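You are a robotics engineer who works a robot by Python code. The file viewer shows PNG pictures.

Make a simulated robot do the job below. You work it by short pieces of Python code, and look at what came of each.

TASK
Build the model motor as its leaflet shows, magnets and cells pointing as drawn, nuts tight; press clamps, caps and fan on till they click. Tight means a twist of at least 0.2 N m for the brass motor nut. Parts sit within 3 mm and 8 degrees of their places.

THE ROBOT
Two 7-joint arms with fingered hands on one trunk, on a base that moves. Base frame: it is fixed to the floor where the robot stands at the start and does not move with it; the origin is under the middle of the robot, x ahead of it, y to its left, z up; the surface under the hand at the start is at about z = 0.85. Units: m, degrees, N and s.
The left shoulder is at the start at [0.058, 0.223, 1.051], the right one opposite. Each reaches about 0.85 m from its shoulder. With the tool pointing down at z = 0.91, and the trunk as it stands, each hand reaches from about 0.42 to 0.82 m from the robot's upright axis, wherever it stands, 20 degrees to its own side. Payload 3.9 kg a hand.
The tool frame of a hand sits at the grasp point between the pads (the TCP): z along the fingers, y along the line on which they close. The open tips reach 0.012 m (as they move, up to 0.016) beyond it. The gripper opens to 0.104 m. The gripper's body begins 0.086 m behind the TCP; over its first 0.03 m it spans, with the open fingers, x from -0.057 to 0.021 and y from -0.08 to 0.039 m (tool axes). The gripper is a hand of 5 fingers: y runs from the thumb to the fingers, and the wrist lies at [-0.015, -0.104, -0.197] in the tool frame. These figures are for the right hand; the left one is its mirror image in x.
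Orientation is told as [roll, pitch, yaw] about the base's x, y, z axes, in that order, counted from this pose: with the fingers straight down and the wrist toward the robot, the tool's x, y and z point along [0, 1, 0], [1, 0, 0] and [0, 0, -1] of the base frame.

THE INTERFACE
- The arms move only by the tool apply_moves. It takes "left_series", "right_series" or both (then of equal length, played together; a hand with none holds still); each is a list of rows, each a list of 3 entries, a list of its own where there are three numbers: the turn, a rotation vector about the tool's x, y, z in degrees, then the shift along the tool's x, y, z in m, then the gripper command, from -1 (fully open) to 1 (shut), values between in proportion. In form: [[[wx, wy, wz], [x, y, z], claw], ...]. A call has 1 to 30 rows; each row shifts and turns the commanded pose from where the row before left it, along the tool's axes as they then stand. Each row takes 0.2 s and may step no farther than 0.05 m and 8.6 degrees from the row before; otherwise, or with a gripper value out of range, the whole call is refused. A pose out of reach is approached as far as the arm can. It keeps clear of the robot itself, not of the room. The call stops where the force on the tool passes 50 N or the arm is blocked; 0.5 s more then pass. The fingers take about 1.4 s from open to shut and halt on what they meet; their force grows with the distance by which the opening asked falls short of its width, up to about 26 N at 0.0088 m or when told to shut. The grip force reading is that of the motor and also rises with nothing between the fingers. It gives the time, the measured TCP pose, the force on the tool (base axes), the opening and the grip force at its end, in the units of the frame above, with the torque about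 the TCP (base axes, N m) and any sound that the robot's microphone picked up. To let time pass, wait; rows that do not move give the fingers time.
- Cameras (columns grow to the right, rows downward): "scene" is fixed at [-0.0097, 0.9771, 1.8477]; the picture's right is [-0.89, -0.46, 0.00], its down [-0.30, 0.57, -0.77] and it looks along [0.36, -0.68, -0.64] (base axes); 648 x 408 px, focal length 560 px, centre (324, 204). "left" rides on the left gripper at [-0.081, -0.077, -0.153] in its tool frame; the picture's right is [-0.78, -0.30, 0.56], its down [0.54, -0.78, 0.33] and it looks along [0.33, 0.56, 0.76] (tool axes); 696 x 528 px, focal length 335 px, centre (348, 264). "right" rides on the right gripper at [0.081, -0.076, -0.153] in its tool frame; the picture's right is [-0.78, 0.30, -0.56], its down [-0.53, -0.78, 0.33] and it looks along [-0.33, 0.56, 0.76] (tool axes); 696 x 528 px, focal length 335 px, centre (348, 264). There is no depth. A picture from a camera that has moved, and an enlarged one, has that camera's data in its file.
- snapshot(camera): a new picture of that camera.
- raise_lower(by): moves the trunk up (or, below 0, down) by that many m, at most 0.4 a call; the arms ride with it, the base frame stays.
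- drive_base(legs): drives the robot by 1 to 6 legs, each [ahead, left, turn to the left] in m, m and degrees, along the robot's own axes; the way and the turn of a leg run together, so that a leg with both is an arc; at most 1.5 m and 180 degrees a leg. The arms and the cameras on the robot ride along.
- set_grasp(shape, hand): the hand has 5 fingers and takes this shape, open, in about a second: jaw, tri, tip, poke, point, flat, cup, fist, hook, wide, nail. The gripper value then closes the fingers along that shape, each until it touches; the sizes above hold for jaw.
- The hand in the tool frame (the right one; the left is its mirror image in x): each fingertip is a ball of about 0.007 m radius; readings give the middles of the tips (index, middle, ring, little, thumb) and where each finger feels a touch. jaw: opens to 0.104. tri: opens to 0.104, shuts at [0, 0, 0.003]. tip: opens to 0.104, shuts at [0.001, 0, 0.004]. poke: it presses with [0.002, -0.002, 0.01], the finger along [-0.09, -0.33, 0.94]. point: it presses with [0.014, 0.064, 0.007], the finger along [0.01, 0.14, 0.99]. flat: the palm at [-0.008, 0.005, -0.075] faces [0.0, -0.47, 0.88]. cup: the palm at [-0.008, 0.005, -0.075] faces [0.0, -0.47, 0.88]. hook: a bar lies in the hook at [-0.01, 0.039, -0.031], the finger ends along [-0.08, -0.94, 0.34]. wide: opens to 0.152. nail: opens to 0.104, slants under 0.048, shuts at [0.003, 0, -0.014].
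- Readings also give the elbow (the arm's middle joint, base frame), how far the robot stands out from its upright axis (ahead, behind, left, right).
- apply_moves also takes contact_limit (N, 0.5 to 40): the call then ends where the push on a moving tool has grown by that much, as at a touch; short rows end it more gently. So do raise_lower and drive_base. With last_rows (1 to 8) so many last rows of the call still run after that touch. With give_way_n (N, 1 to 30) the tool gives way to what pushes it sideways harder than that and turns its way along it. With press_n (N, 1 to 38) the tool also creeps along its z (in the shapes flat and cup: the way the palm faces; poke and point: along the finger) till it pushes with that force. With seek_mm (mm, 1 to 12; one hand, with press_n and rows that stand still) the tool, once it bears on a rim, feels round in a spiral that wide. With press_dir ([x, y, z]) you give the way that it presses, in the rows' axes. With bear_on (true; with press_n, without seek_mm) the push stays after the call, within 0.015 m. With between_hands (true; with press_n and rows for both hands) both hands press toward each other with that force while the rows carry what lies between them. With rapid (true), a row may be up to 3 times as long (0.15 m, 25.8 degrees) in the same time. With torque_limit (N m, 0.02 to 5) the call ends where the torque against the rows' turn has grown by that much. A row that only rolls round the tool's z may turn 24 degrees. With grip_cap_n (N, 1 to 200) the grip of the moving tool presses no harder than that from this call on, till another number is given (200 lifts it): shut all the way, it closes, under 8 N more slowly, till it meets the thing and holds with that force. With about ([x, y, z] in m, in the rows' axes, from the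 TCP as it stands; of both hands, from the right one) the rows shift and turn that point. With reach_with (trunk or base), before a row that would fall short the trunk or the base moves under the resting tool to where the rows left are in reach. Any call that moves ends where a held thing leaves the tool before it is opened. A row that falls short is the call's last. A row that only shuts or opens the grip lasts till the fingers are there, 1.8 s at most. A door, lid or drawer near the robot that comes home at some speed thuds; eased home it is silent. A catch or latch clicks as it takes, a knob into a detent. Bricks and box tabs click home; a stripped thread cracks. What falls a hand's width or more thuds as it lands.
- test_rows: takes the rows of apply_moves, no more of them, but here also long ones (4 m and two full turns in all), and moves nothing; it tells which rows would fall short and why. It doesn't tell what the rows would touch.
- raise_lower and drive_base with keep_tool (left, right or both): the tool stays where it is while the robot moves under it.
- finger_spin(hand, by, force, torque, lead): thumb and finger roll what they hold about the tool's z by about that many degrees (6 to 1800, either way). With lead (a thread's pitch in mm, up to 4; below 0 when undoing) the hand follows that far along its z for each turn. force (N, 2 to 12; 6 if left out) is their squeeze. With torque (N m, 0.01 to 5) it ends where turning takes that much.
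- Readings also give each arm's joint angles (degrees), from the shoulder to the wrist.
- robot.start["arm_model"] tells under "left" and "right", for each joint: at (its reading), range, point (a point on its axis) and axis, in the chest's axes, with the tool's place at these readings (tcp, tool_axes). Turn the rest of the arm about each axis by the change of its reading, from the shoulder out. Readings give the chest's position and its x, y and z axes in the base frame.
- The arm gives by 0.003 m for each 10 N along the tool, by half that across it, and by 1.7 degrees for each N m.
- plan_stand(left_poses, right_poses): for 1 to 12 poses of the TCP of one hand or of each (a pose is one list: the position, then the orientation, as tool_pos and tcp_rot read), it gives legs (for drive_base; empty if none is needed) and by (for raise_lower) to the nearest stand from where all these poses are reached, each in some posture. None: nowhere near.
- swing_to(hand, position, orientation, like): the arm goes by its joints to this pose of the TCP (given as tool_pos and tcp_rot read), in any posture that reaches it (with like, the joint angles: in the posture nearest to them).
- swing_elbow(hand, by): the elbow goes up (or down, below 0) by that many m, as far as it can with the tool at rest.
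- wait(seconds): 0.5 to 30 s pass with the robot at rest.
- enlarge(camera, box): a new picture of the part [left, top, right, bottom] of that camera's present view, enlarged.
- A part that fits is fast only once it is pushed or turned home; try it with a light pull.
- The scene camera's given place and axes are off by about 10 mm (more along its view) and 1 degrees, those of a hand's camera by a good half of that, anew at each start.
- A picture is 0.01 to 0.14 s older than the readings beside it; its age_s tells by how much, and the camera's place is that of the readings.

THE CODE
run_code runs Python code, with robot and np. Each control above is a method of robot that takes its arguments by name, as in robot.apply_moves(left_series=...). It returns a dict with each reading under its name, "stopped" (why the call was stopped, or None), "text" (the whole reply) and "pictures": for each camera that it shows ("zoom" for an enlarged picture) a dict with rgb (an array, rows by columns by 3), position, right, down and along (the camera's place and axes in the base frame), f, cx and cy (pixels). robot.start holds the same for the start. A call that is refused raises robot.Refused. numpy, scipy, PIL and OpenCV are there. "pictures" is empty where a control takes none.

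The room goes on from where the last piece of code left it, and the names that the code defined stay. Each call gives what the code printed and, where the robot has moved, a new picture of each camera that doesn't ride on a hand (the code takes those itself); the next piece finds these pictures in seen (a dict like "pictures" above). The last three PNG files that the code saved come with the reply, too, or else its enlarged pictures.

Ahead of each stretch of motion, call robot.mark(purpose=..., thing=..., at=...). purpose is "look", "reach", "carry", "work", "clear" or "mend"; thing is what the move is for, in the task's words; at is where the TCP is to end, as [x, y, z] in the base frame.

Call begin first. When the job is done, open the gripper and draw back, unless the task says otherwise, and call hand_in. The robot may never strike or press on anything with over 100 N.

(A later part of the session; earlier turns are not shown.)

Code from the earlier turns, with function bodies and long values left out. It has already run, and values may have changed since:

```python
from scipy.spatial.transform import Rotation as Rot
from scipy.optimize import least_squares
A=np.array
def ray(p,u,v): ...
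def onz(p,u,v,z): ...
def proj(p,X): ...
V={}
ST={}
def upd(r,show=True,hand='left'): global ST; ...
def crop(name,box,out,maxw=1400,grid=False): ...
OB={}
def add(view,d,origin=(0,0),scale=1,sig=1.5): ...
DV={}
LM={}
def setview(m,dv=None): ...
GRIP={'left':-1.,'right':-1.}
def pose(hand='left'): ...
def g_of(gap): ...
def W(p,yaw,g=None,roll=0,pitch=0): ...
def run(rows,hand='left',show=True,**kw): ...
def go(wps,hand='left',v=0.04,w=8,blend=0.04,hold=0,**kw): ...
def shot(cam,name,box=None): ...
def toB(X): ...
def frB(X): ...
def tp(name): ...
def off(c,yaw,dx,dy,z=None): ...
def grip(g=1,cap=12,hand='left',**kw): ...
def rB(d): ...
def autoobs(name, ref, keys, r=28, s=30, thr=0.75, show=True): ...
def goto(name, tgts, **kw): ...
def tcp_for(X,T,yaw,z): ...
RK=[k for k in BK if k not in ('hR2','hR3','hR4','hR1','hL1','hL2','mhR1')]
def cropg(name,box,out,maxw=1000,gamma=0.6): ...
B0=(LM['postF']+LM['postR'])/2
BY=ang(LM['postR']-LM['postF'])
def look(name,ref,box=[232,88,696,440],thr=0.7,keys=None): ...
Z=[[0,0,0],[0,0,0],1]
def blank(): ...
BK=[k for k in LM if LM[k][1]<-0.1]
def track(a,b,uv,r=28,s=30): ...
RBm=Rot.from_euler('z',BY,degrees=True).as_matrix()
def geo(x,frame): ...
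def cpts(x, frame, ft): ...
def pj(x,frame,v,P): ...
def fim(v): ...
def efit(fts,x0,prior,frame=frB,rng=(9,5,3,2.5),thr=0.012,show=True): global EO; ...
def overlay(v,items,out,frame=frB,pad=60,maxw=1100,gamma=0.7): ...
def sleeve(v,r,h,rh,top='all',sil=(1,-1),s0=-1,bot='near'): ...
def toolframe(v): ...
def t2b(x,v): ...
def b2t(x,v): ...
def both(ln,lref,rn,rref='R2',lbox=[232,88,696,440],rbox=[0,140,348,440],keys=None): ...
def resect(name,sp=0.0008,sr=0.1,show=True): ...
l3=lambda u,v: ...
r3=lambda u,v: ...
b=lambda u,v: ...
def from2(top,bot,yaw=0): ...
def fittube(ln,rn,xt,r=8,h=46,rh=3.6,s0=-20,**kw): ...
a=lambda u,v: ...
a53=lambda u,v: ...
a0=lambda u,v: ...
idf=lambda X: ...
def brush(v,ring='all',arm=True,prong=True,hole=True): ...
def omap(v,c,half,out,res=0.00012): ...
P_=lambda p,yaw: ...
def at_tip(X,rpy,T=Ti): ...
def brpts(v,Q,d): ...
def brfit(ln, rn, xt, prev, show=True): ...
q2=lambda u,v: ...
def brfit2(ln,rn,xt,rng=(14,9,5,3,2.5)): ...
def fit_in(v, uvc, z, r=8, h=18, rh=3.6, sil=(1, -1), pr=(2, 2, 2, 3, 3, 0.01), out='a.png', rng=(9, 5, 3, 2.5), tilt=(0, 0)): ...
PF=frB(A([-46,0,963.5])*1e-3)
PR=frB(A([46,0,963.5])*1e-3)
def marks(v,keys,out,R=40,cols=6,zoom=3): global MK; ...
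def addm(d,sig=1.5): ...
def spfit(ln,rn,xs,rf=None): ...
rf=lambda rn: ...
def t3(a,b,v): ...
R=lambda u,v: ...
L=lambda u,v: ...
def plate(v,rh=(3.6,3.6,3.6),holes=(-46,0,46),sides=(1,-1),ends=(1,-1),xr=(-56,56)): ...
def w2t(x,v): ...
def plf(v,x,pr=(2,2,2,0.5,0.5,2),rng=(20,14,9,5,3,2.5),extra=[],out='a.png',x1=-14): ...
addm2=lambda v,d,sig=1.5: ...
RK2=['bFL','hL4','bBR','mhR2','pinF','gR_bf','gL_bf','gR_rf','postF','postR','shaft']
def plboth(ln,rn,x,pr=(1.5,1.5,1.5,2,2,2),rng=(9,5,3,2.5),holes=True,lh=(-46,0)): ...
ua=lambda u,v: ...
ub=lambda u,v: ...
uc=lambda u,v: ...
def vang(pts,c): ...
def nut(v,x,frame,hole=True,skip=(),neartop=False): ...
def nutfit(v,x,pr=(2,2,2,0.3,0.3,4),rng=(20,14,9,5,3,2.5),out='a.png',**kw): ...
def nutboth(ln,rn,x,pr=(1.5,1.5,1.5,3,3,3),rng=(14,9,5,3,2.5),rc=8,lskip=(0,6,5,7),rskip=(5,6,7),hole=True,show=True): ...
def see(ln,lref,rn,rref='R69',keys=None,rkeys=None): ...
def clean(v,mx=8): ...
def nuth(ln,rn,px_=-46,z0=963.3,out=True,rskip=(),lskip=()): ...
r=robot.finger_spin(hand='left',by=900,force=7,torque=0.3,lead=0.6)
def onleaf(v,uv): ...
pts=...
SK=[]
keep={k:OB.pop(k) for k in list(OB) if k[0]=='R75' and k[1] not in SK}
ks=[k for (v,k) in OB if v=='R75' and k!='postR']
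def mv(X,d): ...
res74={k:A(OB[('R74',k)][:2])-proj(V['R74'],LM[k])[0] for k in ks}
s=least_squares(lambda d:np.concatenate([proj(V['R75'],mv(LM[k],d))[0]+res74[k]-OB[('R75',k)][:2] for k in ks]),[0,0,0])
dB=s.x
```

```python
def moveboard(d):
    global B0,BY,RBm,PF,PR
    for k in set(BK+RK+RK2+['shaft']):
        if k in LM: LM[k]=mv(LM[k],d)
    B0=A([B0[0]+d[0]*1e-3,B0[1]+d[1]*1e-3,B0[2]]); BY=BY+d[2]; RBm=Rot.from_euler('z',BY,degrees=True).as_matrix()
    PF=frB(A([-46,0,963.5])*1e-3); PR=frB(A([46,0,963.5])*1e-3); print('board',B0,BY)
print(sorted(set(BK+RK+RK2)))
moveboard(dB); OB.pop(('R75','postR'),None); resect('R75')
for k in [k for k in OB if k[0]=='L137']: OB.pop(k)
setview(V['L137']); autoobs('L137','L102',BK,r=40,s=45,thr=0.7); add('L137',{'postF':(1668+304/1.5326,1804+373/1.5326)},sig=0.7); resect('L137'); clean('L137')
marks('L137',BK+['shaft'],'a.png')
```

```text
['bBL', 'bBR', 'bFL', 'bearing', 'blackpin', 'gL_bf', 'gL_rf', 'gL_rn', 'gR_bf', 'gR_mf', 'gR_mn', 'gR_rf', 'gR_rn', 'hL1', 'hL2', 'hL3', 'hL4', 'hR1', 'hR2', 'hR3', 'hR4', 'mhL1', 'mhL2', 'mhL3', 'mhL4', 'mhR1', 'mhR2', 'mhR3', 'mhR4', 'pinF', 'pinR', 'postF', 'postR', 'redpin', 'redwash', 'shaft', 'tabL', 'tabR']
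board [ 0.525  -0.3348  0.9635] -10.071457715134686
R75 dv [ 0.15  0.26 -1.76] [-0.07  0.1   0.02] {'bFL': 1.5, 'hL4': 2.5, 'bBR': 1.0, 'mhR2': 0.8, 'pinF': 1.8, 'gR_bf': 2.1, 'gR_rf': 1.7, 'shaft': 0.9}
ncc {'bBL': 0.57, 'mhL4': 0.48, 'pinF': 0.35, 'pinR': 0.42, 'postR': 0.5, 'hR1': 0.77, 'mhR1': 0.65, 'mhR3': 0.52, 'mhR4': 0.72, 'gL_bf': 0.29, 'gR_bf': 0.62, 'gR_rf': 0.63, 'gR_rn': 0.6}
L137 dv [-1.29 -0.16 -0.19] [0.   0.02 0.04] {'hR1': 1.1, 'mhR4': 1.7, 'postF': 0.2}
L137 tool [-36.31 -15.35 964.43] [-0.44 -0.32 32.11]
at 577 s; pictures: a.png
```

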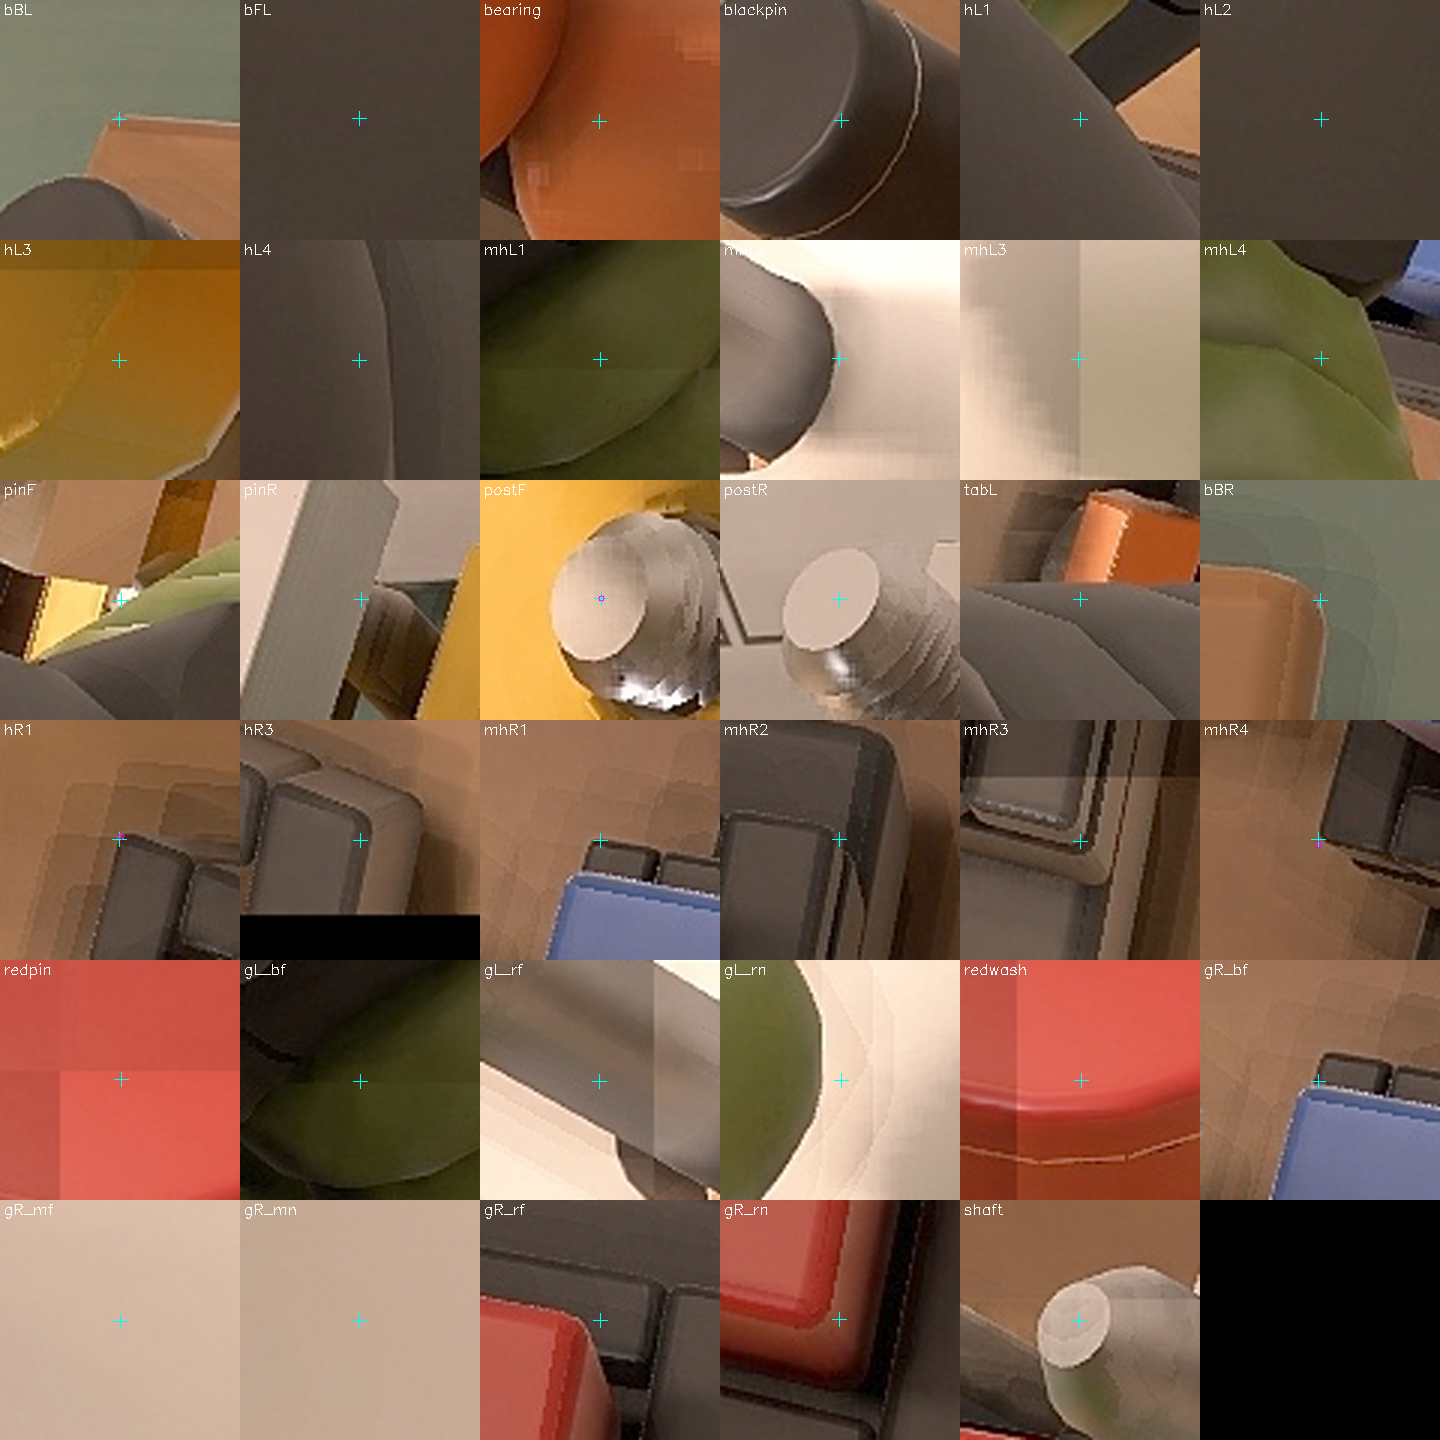

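```python
addm({'postR':(832,599),'bBL':(112,119),'bBR':(1317,597),'mhR1':(596,840),'mhR2':(836,836),'mhR3':(1078,838),'shaft':(1075,1323)},sig=1.5); resect('L137'); clean('L137')
t=tp('L137'); c=tcp_for(PF,[0.001,0,0],31.5,0.982)
robot.mark(purpose='mend',thing='brass motor nut',at=[float(c[0]),float(c[1]),0.960])
GRIP['left']=g_of(0.042)
goto('L137',[W(t[:3]+[0,0,0.014],32,g_of(0.042)),W(c+[0,0,0.002],31.5,g_of(0.05))],v=0.012,blend=0.004,contact_limit=3)
upd(robot.set_grasp(shape='tri',hand='left')); GRIP['left']=-1
grip(g_of(0.037),20); print(ST['left_fingertips'])
KF=['postF','postR','shaft','bBL','bBR','mhR1','mhR2','mhR3','mhR4','hR1']
look('L138','L137',keys=KF); clean('L138')
print(b2t(A([-46,0,960.3,0,0,11.4]),'L138'))
crop('L138',[1600,1300,2800,2500],'a.png',900)
```

```text
L137 dv [-1.25 -0.11 -0.14] [-0.02  0.06 -0.  ] {'hR1': 1.1, 'mhR4': 2.2, 'postF': 0.6, 'postR': 1.4, 'bBL': 1.2, 'bBR': 0.6, 'mhR1': 0.8, 'mhR2': 0.2, 'mhR3': 0.1, 'shaft': 0.9}
L137 tool [-36.28 -15.37 964.41] [-0.44 -0.28 32.06]
t=579.0 stop=None pos=[0.4819, -0.3293, 0.9836] rot=[0.1, -0.1, 31.2] F=[-1.0, 0.2, -0.3] T=[0.01, 0.01, 0.0] gap=0.0492 grip=0.1 q=[124.7, -1.4, -94.8, 81.0, 82.0, -106.1, 114.8]
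   > left joints allow a turn about the tool's z of: [190.0, -40.0]
t=579.9 stop=None pos=[0.4821, -0.3288, 0.984] rot=[0.1, -0.1, 31.2] F=[0.3, 0.3, -0.1] T=[-0.01, 0.03, -0.02] gap=0.096 grip=0.0 q=[124.7, -1.3, -94.7, 81.1, 82.0, -106.2, 114.7]
t=581.8 stop=None pos=[0.4821, -0.3288, 0.984] rot=[0.1, -0.1, 31.2] F=[0.1, 0.3, 1.3] T=[-0.03, -0.01, 0.01] gap=0.0354 grip=0.1 q=[124.7, -1.3, -94.7, 81.0, 82.0, -106.2, 114.7]
   > left joints allow a turn about the tool's z of: [190.0, -40.0]
[[-0.0093, 0.0248, 0.0045], [0.0089, 0.0265, 0.0044], [0.0252, -0.0078, -0.056], [0.0363, -0.0073, -0.062], [0.0002, -0.0255, 0.0034]]
L138 dv [ 0.26 -0.51  0.26] [ 0.15 -0.06  0.15] {'postF': 0.7, 'bBL': 7.3, 'bBR': 1.2, 'mhR1': 2.7, 'mhR4': 2.5, 'hR1': 1.0}
tool [-46.07  -1.07 983.96] [ 0.14 -0.14 31.54]
L138 tool [-46.07  -1.07 983.96] [ 0.14 -0.14 31.54]
[  0.7042   0.6969 -23.6664  -0.193    0.0473 -30.2124]
a.png origin [1600, 1300] scale 0.75
at 582 s; pictures: scene, a.png
```

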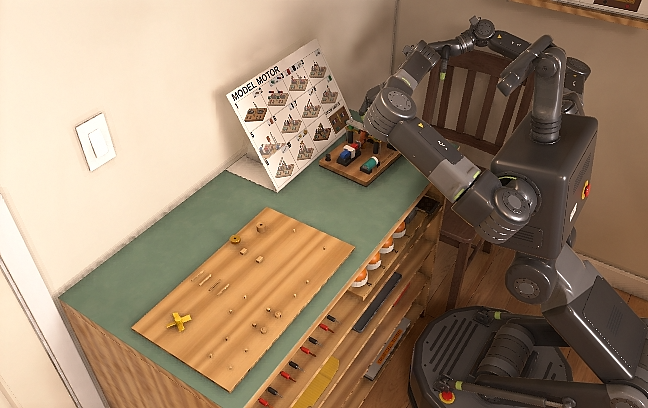

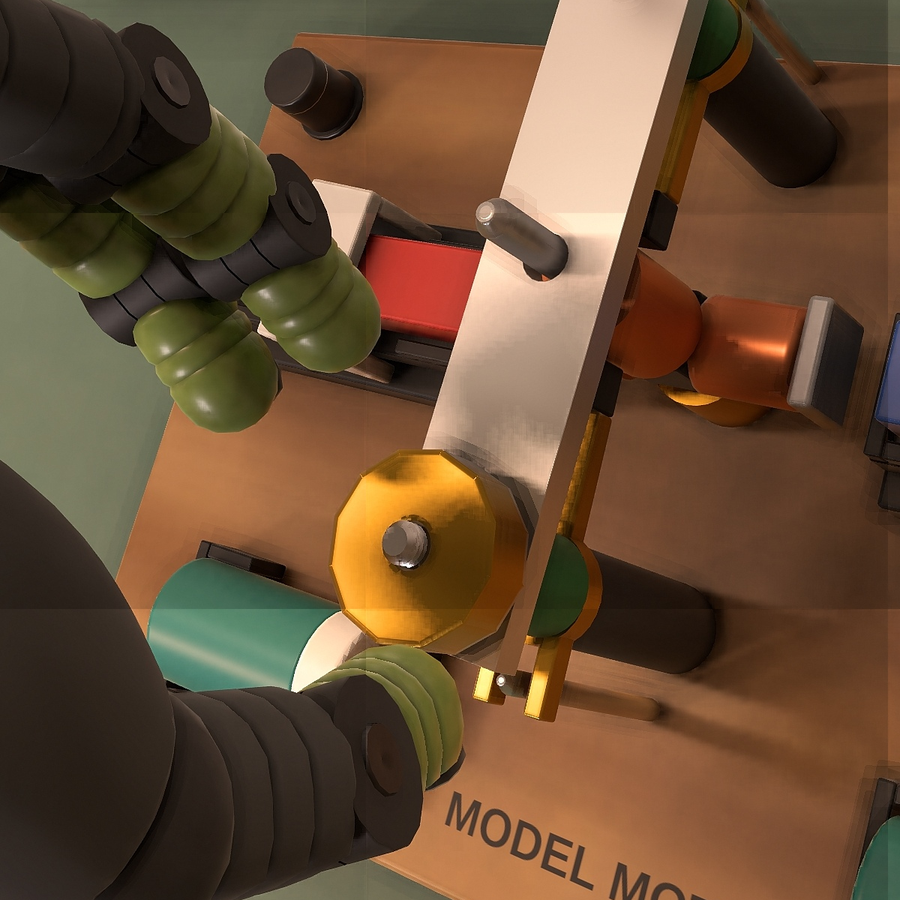

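```python
p=pose(); q=off(p[:3],p[5],0.0003,-0.0003,p[2]-0.0238)
go([W(q,p[5],g_of(0.037))],v=0.008,contact_limit=3)
look('L139','L137',keys=KF); clean('L139')
xt=b2t(A([-46,0,960.3,0,0,11.4]),'L139'); print(xt)
shot('right','R76',[0,140,348,440]); autoobs('R76','R75',RK2[:8]+['shaft'],r=40,s=45,thr=0.7,show=False); resect('R76')
crop('L139',[1600,1400,2600,2400],'a.png',900); crop('R76',[250,1600,850,2200],'b.png',900)
```

```text
t=583.4 stop=None pos=[0.4813, -0.3292, 0.9624] rot=[0.1, -0.1, 31.2] F=[0.4, -0.1, 0.2] T=[0.0, -0.03, -0.02] gap=0.0351 grip=0.0 q=[124.0, -1.6, -99.0, 82.7, 82.9, -102.2, 117.3]
   > left joints allow a turn about the tool's z of: [190.0, -50.0]
L139 dv [-0.18  0.16 -1.03] [0.05 0.09 0.19] {'postF': 0.4, 'postR': 1.9, 'bBL': 4.2, 'bBR': 1.6, 'mhR1': 4.6, 'mhR4': 3.4, 'hR1': 1.5}
tool [-45.54  -1.   960.22] [ 0.08 -0.02 31.56]
L139 tool [-45.54  -1.   960.22] [ 0.08 -0.02 31.56]
[  0.3165   1.0523   0.0787  -0.0772  -0.0255 -30.234 ]
R76 dv [ 0.46  0.31 -2.08] [-0.05  0.14  0.01] {'bFL': 1.5, 'hL4': 2.8, 'bBR': 1.3, 'mhR2': 1.1, 'pinF': 1.9, 'gR_bf': 2.0, 'gR_rf': 1.8, 'shaft': 1.0}
a.png origin [1600, 1400] scale 0.9
b.png origin [250, 1600] scale 1.5
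at 583 s; pictures: scene, a.png, b.png
```

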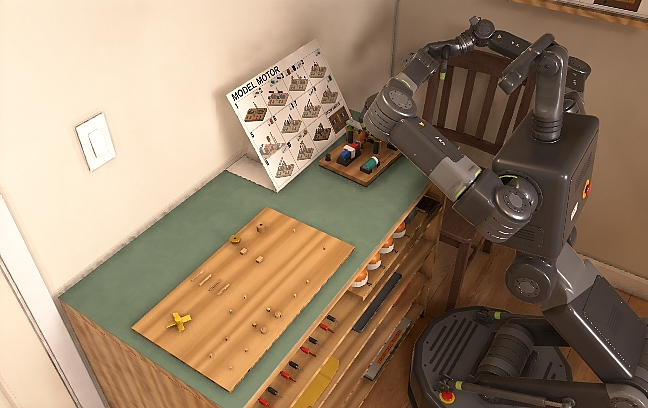

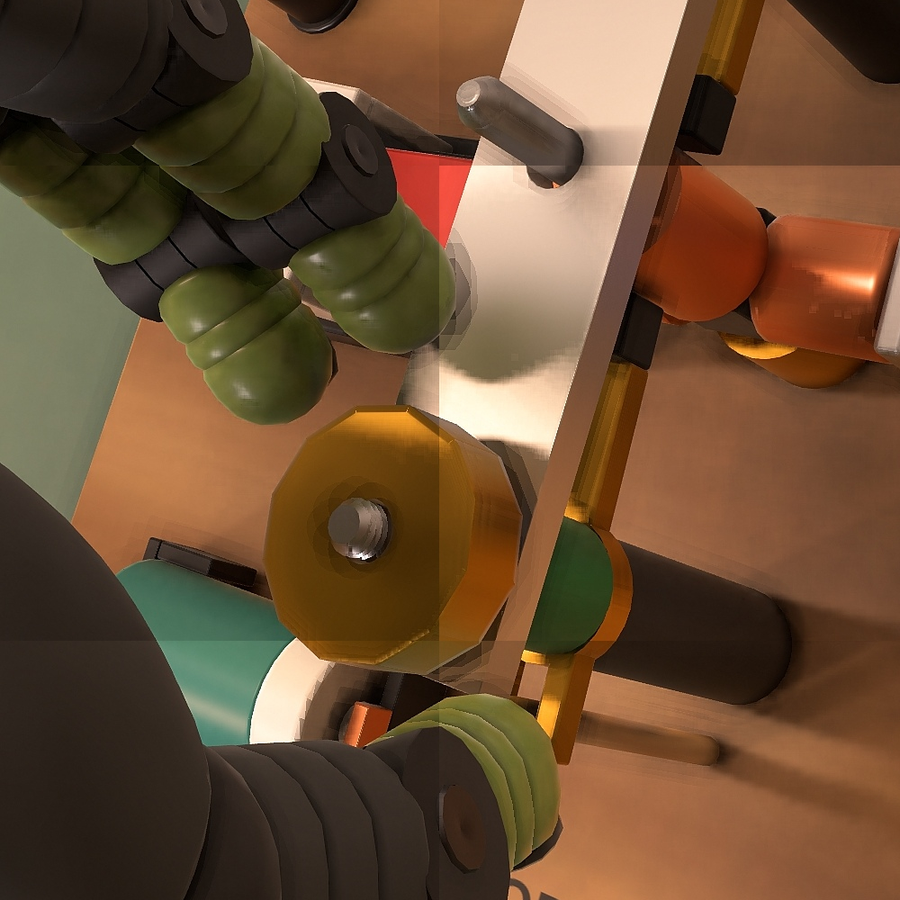

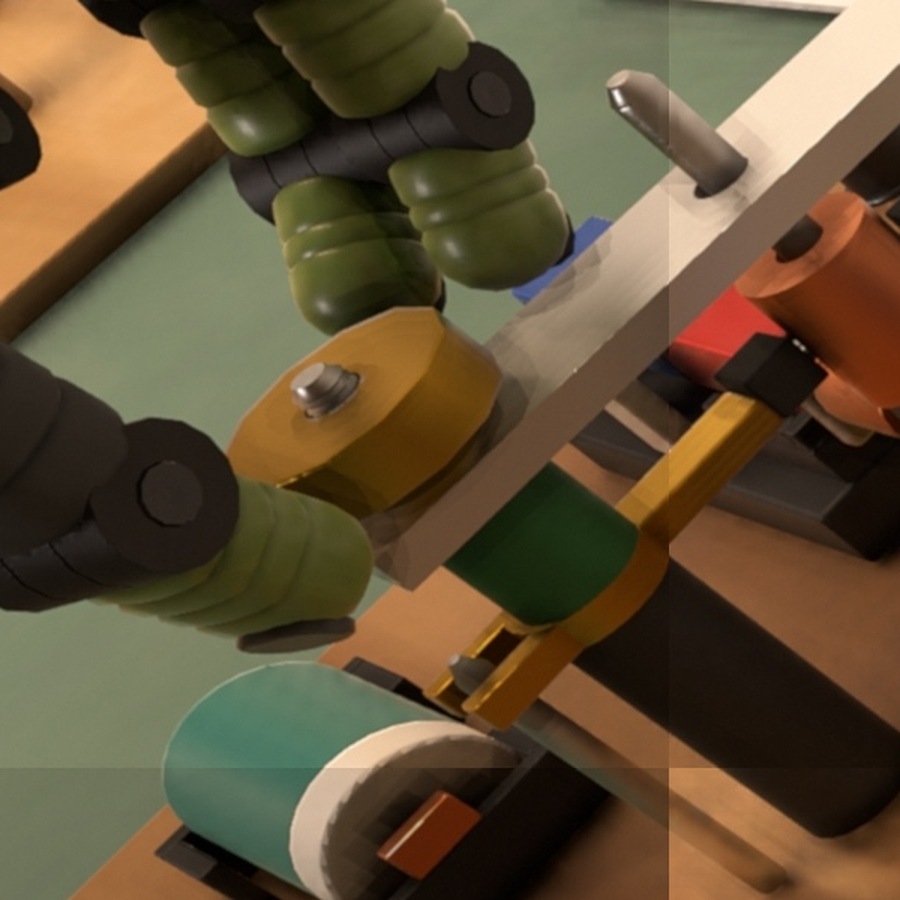

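```python
robot.mark(purpose='work',thing='brass motor nut',at=[float(a) for a in pose()[:3]])
mean=lambda:print([l for l in ST['text'].split('\n') if 'left_mean' in l],ST['left_fingertips'])
grip(1,22); mean()
run([[[0,0,1.5],[0,0,0],1]]*14,torque_limit=0.28,about=[0.001,0.0003,0],grip_cap_n=22); mean()
look('L140','L139',keys=KF); clean('L140')
shot('right','R77',[0,140,348,440]); autoobs('R77','R75',RK2[:8]+['shaft'],r=40,s=45,thr=0.7,show=False); resect('R77')
crop('L140',[1600,1400,2600,2400],'a.png',900); crop('R77',[250,1600,850,2200],'b.png',900)
```

```text
t=584.9 stop=None pos=[0.4817, -0.3299, 0.9607] rot=[0.1, -0.1, 31.2] F=[0.7, -2.2, -0.1] T=[0.0, 0.01, -0.05] gap=0.0162 grip=21.8 q=[124.0, -1.5, -99.0, 82.9, 82.8, -102.2, 117.4]
   > left_touch: [[-0.0072, 0.0097, 0.0049], [0.0085, 0.0133, 0.0037], -, -, [-0.0002, -0.0104, 0.0033]]
   > left joints allow a turn about the tool's z of: [190.0, -50.0]
['left_mean force: [0.19, -0.58, 0.04]'] [[-0.0098, 0.0136, 0.0044], [0.0093, 0.0175, 0.0037], [0.0246, -0.0068, -0.0613], [0.0353, -0.0069, -0.0678], [-0.0015, -0.0148, 0.0032]]
t=588.1 stop=None pos=[0.4813, -0.3299, 0.9609] rot=[0.0, -0.2, 10.1] F=[-2.5, 3.1, 0.5] T=[0.02, -0.02, 0.12] gap=0.0162 grip=21.7 q=[123.3, 5.2, -97.1, 92.0, 76.9, -92.5, 102.3]
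   > left_touch: [[-0.0069, 0.0102, 0.0041], [0.0075, 0.0127, 0.0029], -, -, [-0.0008, -0.0101, 0.0029]]
   > left joints allow a turn about the tool's z of: [170.0, -70.0]
[] [[-0.0098, 0.0136, 0.0044], [0.0098, 0.017, 0.003], [0.0252, -0.0039, -0.0653], [0.037, -0.0047, -0.0703], [-0.002, -0.0161, 0.0029]]
L140 dv [ 0.64  0.22 -0.09] [-0.01 -0.07  0.21] {'bBR': 1.5, 'hR1': 1.2}
tool [-45.99  -1.32 959.85] [-0.09 -0.2  10.44]
L140 tool [-45.99  -1.32 959.85] [-0.09 -0.2  10.44]
R77 dv [ 0.63  0.17 -0.37] [ 0.08  0.1  -0.04] {'bFL': 1.5, 'hL4': 2.8, 'bBR': 0.7, 'mhR2': 1.0, 'pinF': 1.8, 'gR_bf': 1.9, 'gR_rf': 1.5, 'shaft': 0.7}
a.png origin [1600, 1400] scale 0.9
b.png origin [250, 1600] scale 1.5
at 588 s; pictures: scene, a.png, b.png
```

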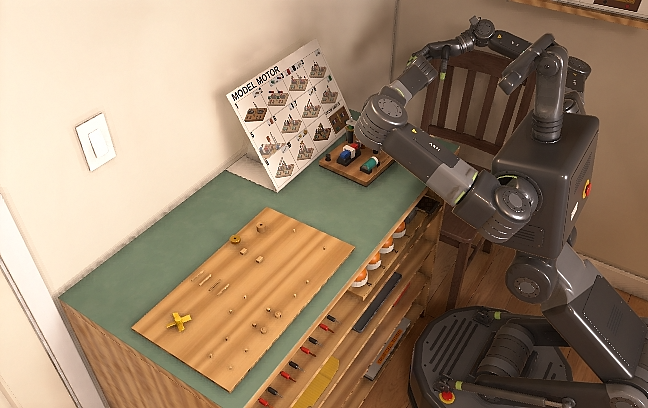

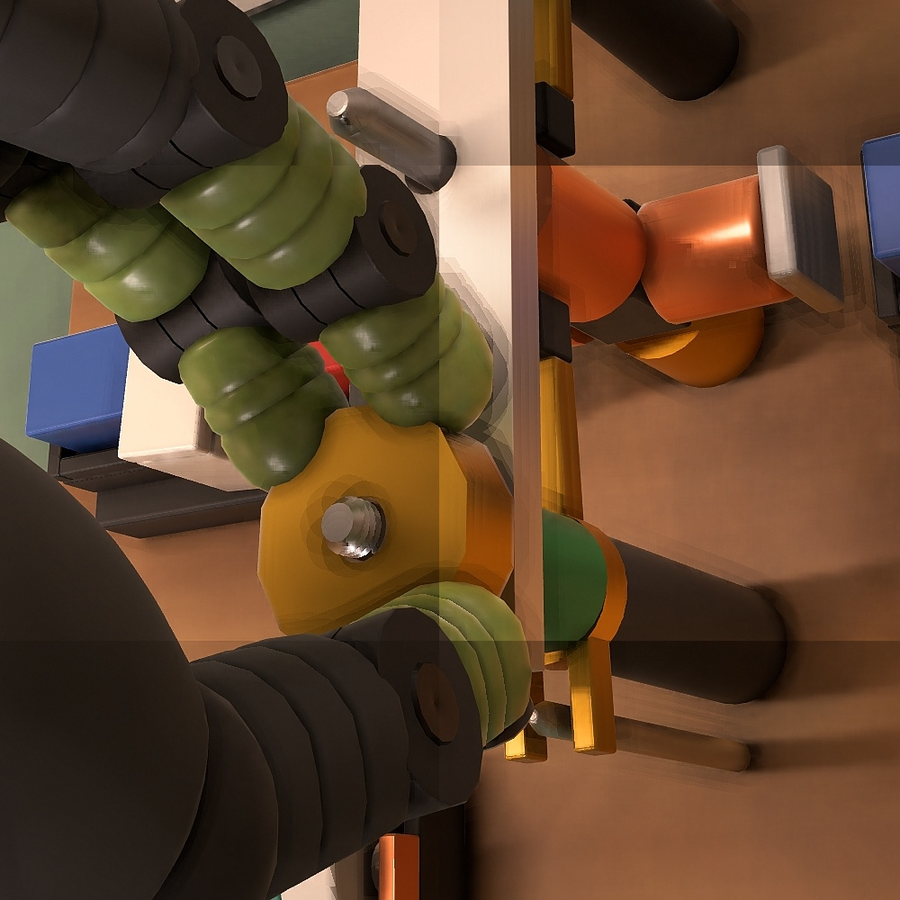

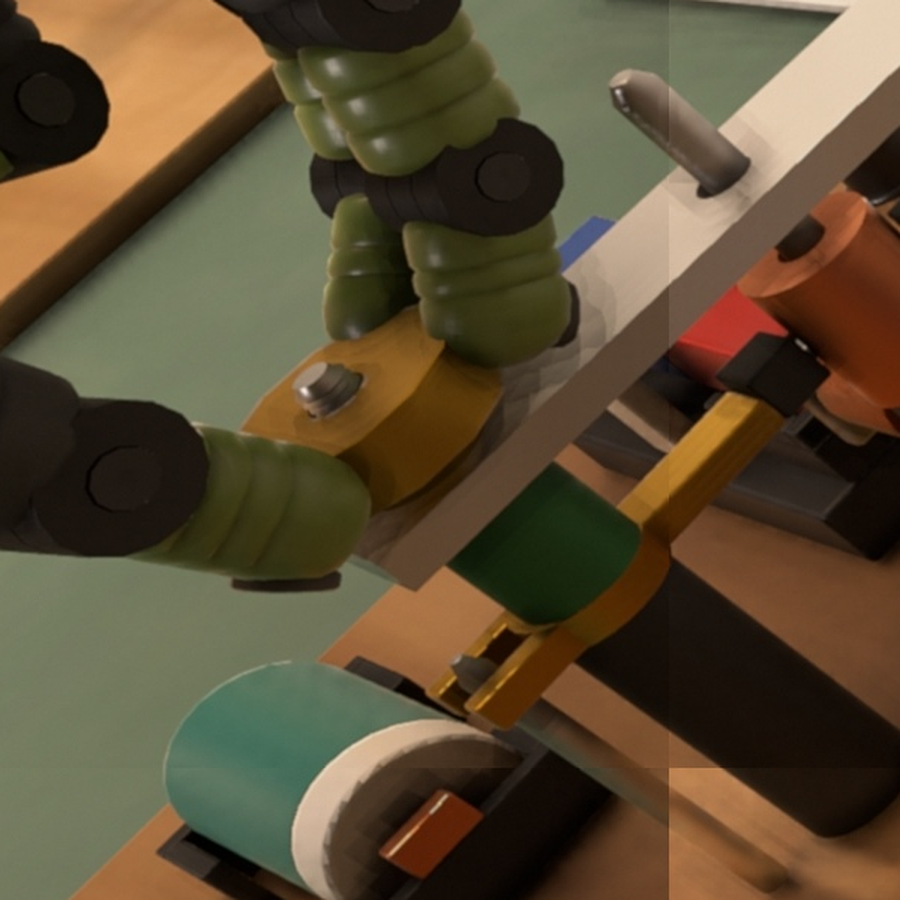

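```python
def nutyaw(ln,uvs,px_=-46,z=959.9):
    P=A([toB(onz(V[ln],*p,z*1e-3)) for p in uvs])[:,:2]*1e3-[px_,0]; a=np.degrees(np.arctan2(P[:,1],P[:,0])); print(np.round(a,1),np.round(np.linalg.norm(P,axis=1),1)); return a
cropg('L139',[1850,1800,2250,2200],'a.png',800,0.8); cropg('L140',[1850,1800,2250,2200],'b.png',800,0.8)
cropg('R77',[380,1770,620,2010],'c.png',800,0.8)
```

```text
a.png origin [1850, 1800] scale 2.0
b.png origin [1850, 1800] scale 2.0
c.png origin [380, 1770] scale 3.3333
at 588 s; pictures: a.png, b.png, c.png
```

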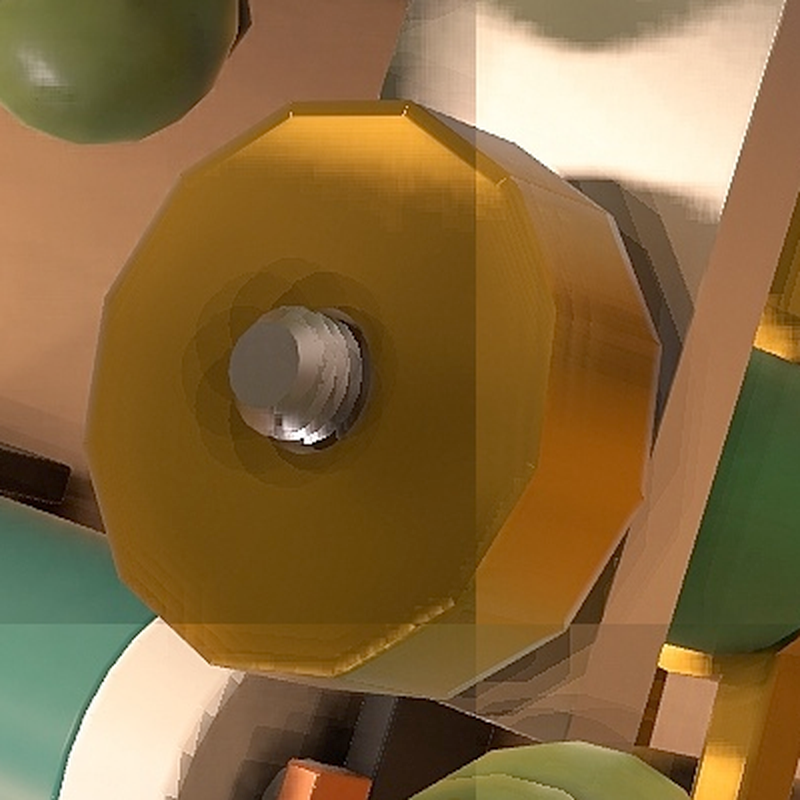

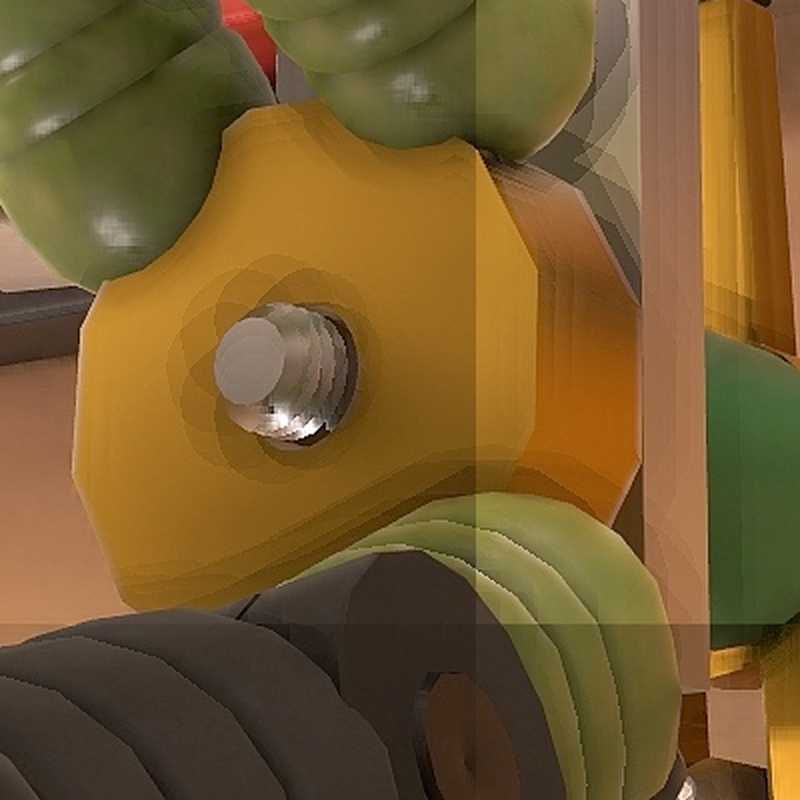

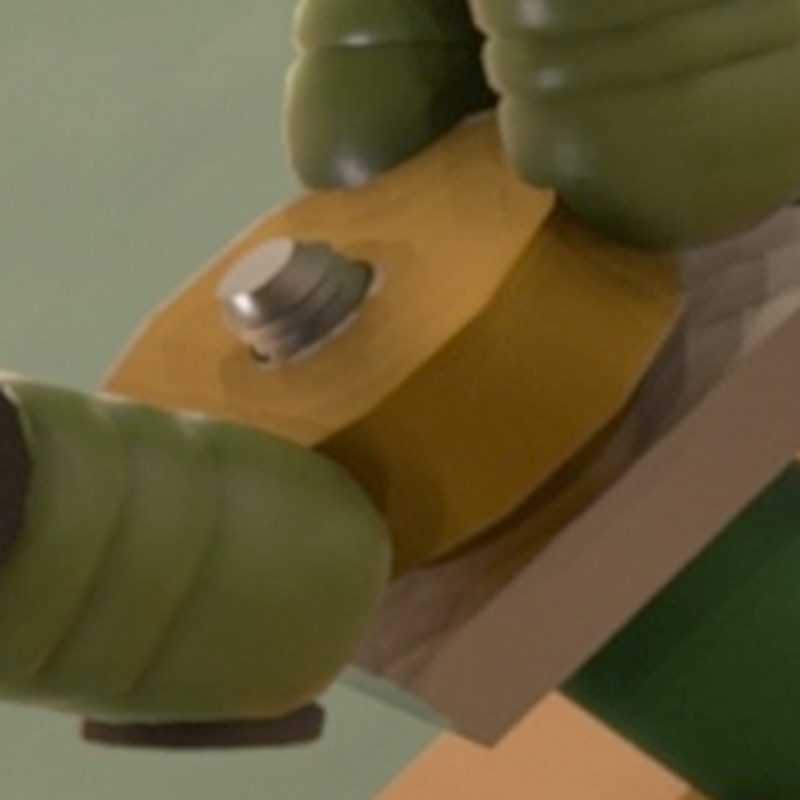

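```python
run([[[0,0,1.0],[0.0005,-0.0003,0],1]]+[[[0,0,1.5],[0,0,0],1]]*13+[Z,Z],torque_limit=0.15,about=[0.001,0.002,0],grip_cap_n=24); mean()
look('L141','L140',keys=['bBR','hR1']); 
shot('right','R78',[0,140,348,440]); autoobs('R78','R75',RK2[:8]+['shaft'],r=40,s=45,thr=0.7,show=False); resect('R78')
cropg('L141',[1850,1800,2250,2200],'a.png',800,0.8); crop('R78',[250,1600,850,2200],'b.png',900)
```

```text
t=591.3 stop=None pos=[0.4794, -0.3284, 0.9601] rot=[0.1, 0.4, -10.1] F=[-1.7, -3.5, -0.3] T=[-0.04, -0.02, 0.14] gap=0.0164 grip=23.7 q=[122.5, 12.0, -95.5, 97.7, 75.1, -81.6, 84.6]
   > left_touch: [[-0.0078, 0.0104, 0.0029], [0.0079, 0.0122, 0.0033], -, -, [0.0002, -0.0111, 0.0026]]
   > left joints allow a turn about the tool's z of: [150.0, -90.0]
['left_mean force: [-1.1, -2.3, -0.62]'] [[-0.0092, 0.0146, 0.0029], [0.0095, 0.0158, 0.0027], [0.0261, -0.0035, -0.0659], [0.037, -0.0047, -0.0703], [-0.002, -0.0161, 0.0029]]
L141 dv [0.37 0.3  0.17] [ 0.02 -0.03  0.02] {'bBR': 0.2}
tool [-46.15  -1.37 959.66] [  0.05   0.29 -10.11]
R78 dv [ 0.58  0.79 -0.53] [ 0.02  0.06 -0.04] {'bFL': 1.5, 'hL4': 2.8, 'bBR': 1.1, 'mhR2': 1.1, 'pinF': 2.4, 'gR_bf': 2.2, 'gR_rf': 1.9, 'shaft': 0.9}
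a.png origin [1850, 1800] scale 2.0
b.png origin [250, 1600] scale 1.5
at 591 s; pictures: scene, a.png, b.png
```

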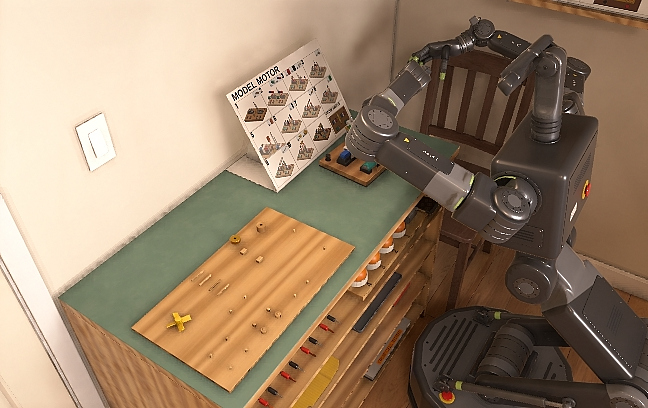

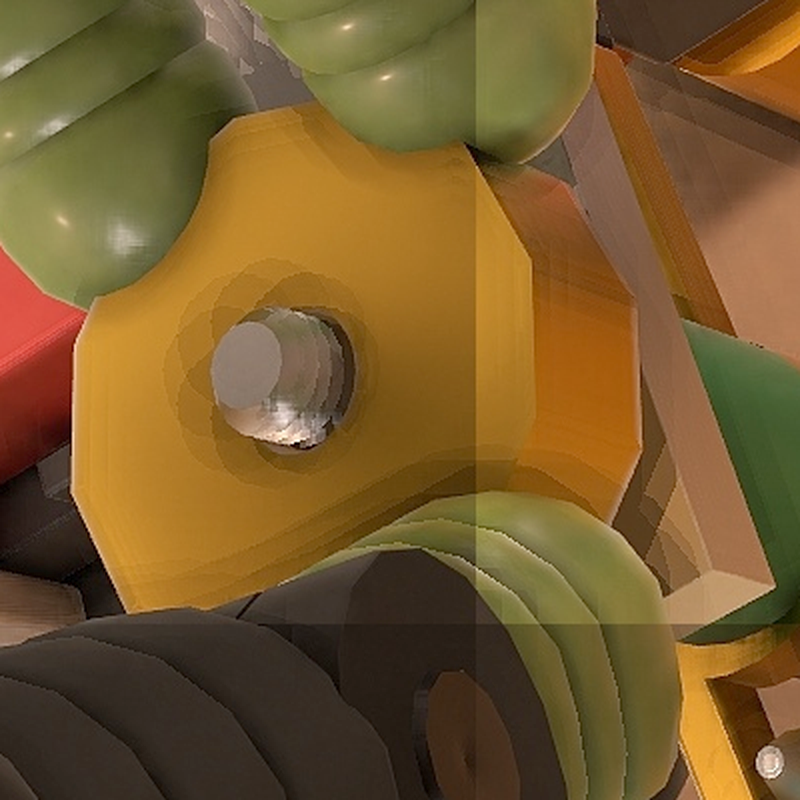

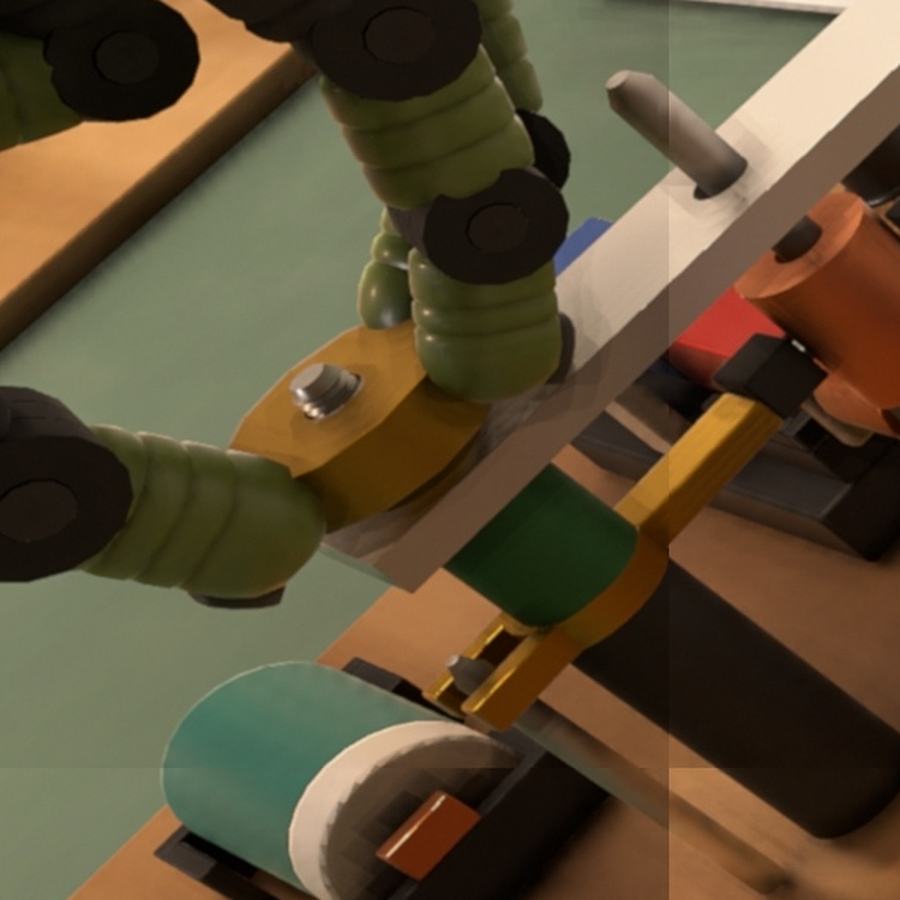

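```python
s=robot.snapshot(camera='scene'); print([k for k in s.keys()])
run([[[0,0,1.5],[-0.00025,-0.0001,0],1]]+[[[0,0,2.5],[0,0,0],1]]*23,torque_limit=0.14,about=[0.001,0.0006,0],grip_cap_n=24); mean()
shot('left','L142',[232,176,696,440])
shot('right','R79',[0,140,348,440]); autoobs('R79','R75',RK2[:8]+['shaft'],r=40,s=45,thr=0.7,show=False); resect('R79')
cropg('L142',[1850,1800,2250,2200],'a.png',800,0.8); crop('R79',[250,1600,850,2200],'b.png',900)
```

```text
['stopped', 'text', 'taken', 'pictures']
t=597.7 stop=stopped in row 17 (left hand): the torque grew by the amount asked; the commanded pose is now the measured one pos=[0.4759, -0.3295, 0.9603] rot=[-0.2, -0.1, -48.8] F=[-3.2, -4.6, -0.1] T=[-0.06, -0.01, 0.23] gap=0.015 grip=24.2 q=[115.8, 21.2, -90.6, 98.5, 82.7, -63.2, 40.8]
   > left_touch: [[-0.0048, 0.0099, 0.0026], [0.0059, 0.0152, 0.0037], -, -, [0.0022, -0.0112, 0.0017]]
   > left joints allow a turn about the tool's z of: [120.0, -130.0]
   > stopped in row 17 (left hand): the torque grew by the amount asked; the commanded pose is now the measured one
[] [[-0.0086, 0.0108, 0.0025], [0.0083, 0.0181, 0.0035], [0.0249, -0.0045, -0.0661], [0.037, -0.0047, -0.0703], [0.0003, -0.0151, 0.0023]]
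R79 dv [0.03 0.3  0.13] [ 0.02  0.02 -0.07] {'bFL': 1.2, 'hL4': 1.8, 'bBR': 0.4, 'mhR2': 1.6, 'pinF': 1.1, 'gR_bf': 2.0, 'gR_rf': 0.7}
a.png origin [1850, 1800] scale 2.0
b.png origin [250, 1600] scale 1.5
at 598 s; pictures: scene, a.png, b.png
```

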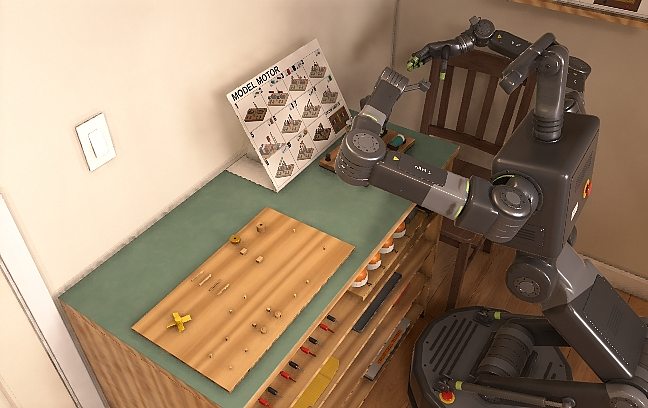

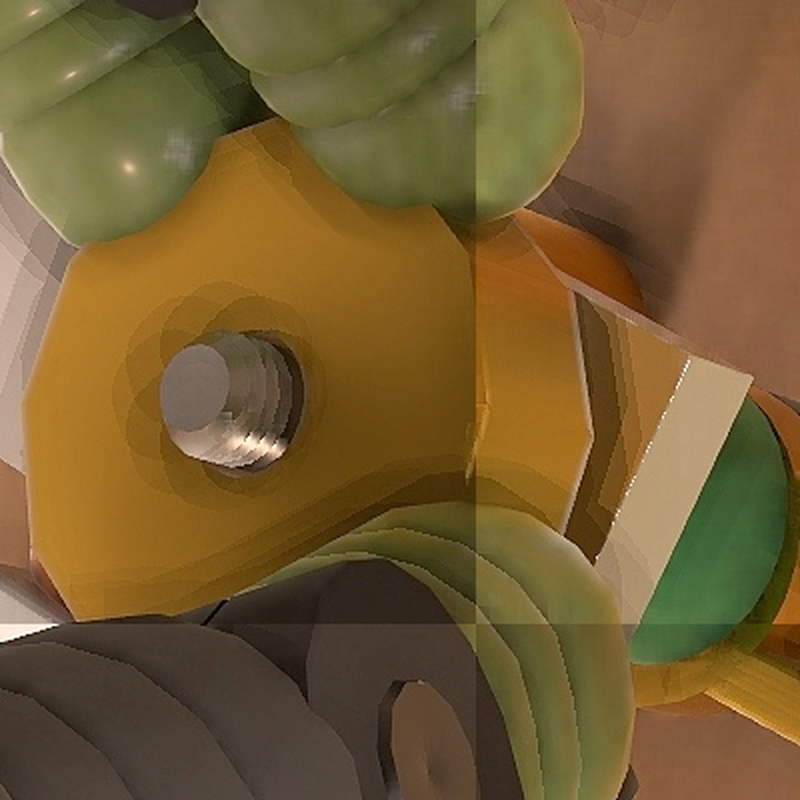

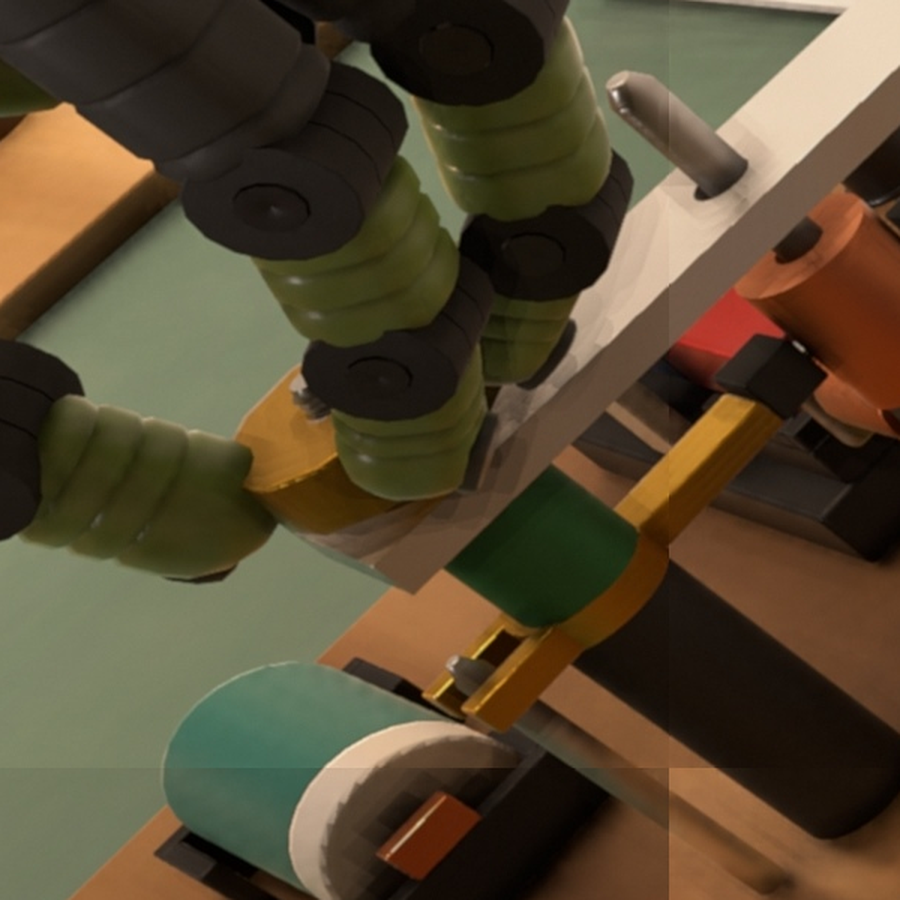

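```python
grip(g_of(0.038),24)
shot('left','L143',[232,88,696,440]); crop('L143',[1500,700,4176,2640],'b.png',1200)
x0=b2t(A([-46,0,960.2,0,0,11.4-64]),'L143'); print(x0)
xn=nutfit('L143',x0,pr=(2,2,2,0.3,0.3,6),hole=False,rng=(30,20,14,9,5,3,2.5)); print(t2b(xn,'L143'))
```

```text
t=599.7 stop=None pos=[0.476, -0.3294, 0.96] rot=[-0.2, 0.0, -48.8] F=[0.1, 0.1, -0.1] T=[0.02, 0.01, -0.01] gap=0.0388 grip=0.1 q=[115.8, 21.1, -90.6, 98.4, 82.7, -63.3, 40.9]
   > left joints allow a turn about the tool's z of: [120.0, -130.0]
b.png origin [1500, 700] scale 0.4484
[  0.6131   3.3831   0.6856   0.2636  -0.1259 -14.0156]
efit [ -0.17   3.11   2.97   0.26  -0.13 -11.74] sd [0.11 0.13 0.23 0.27 0.27 0.67] [(12, 0.1), (0, None), (3, 1.7), (11, 0.4), (11, 0.2), (10, 0.2), (6, 0.1), (13, 0.1), (14, 0.1), (14, 0.1), (12, 0.1), (12, 0.2)]
a.png origin [1708, 1707] scale 1.4925
[-46.7679   0.2739 962.4922  -0.0007   0.0104 -50.3224]
at 600 s; pictures: scene, b.png, a.png
```

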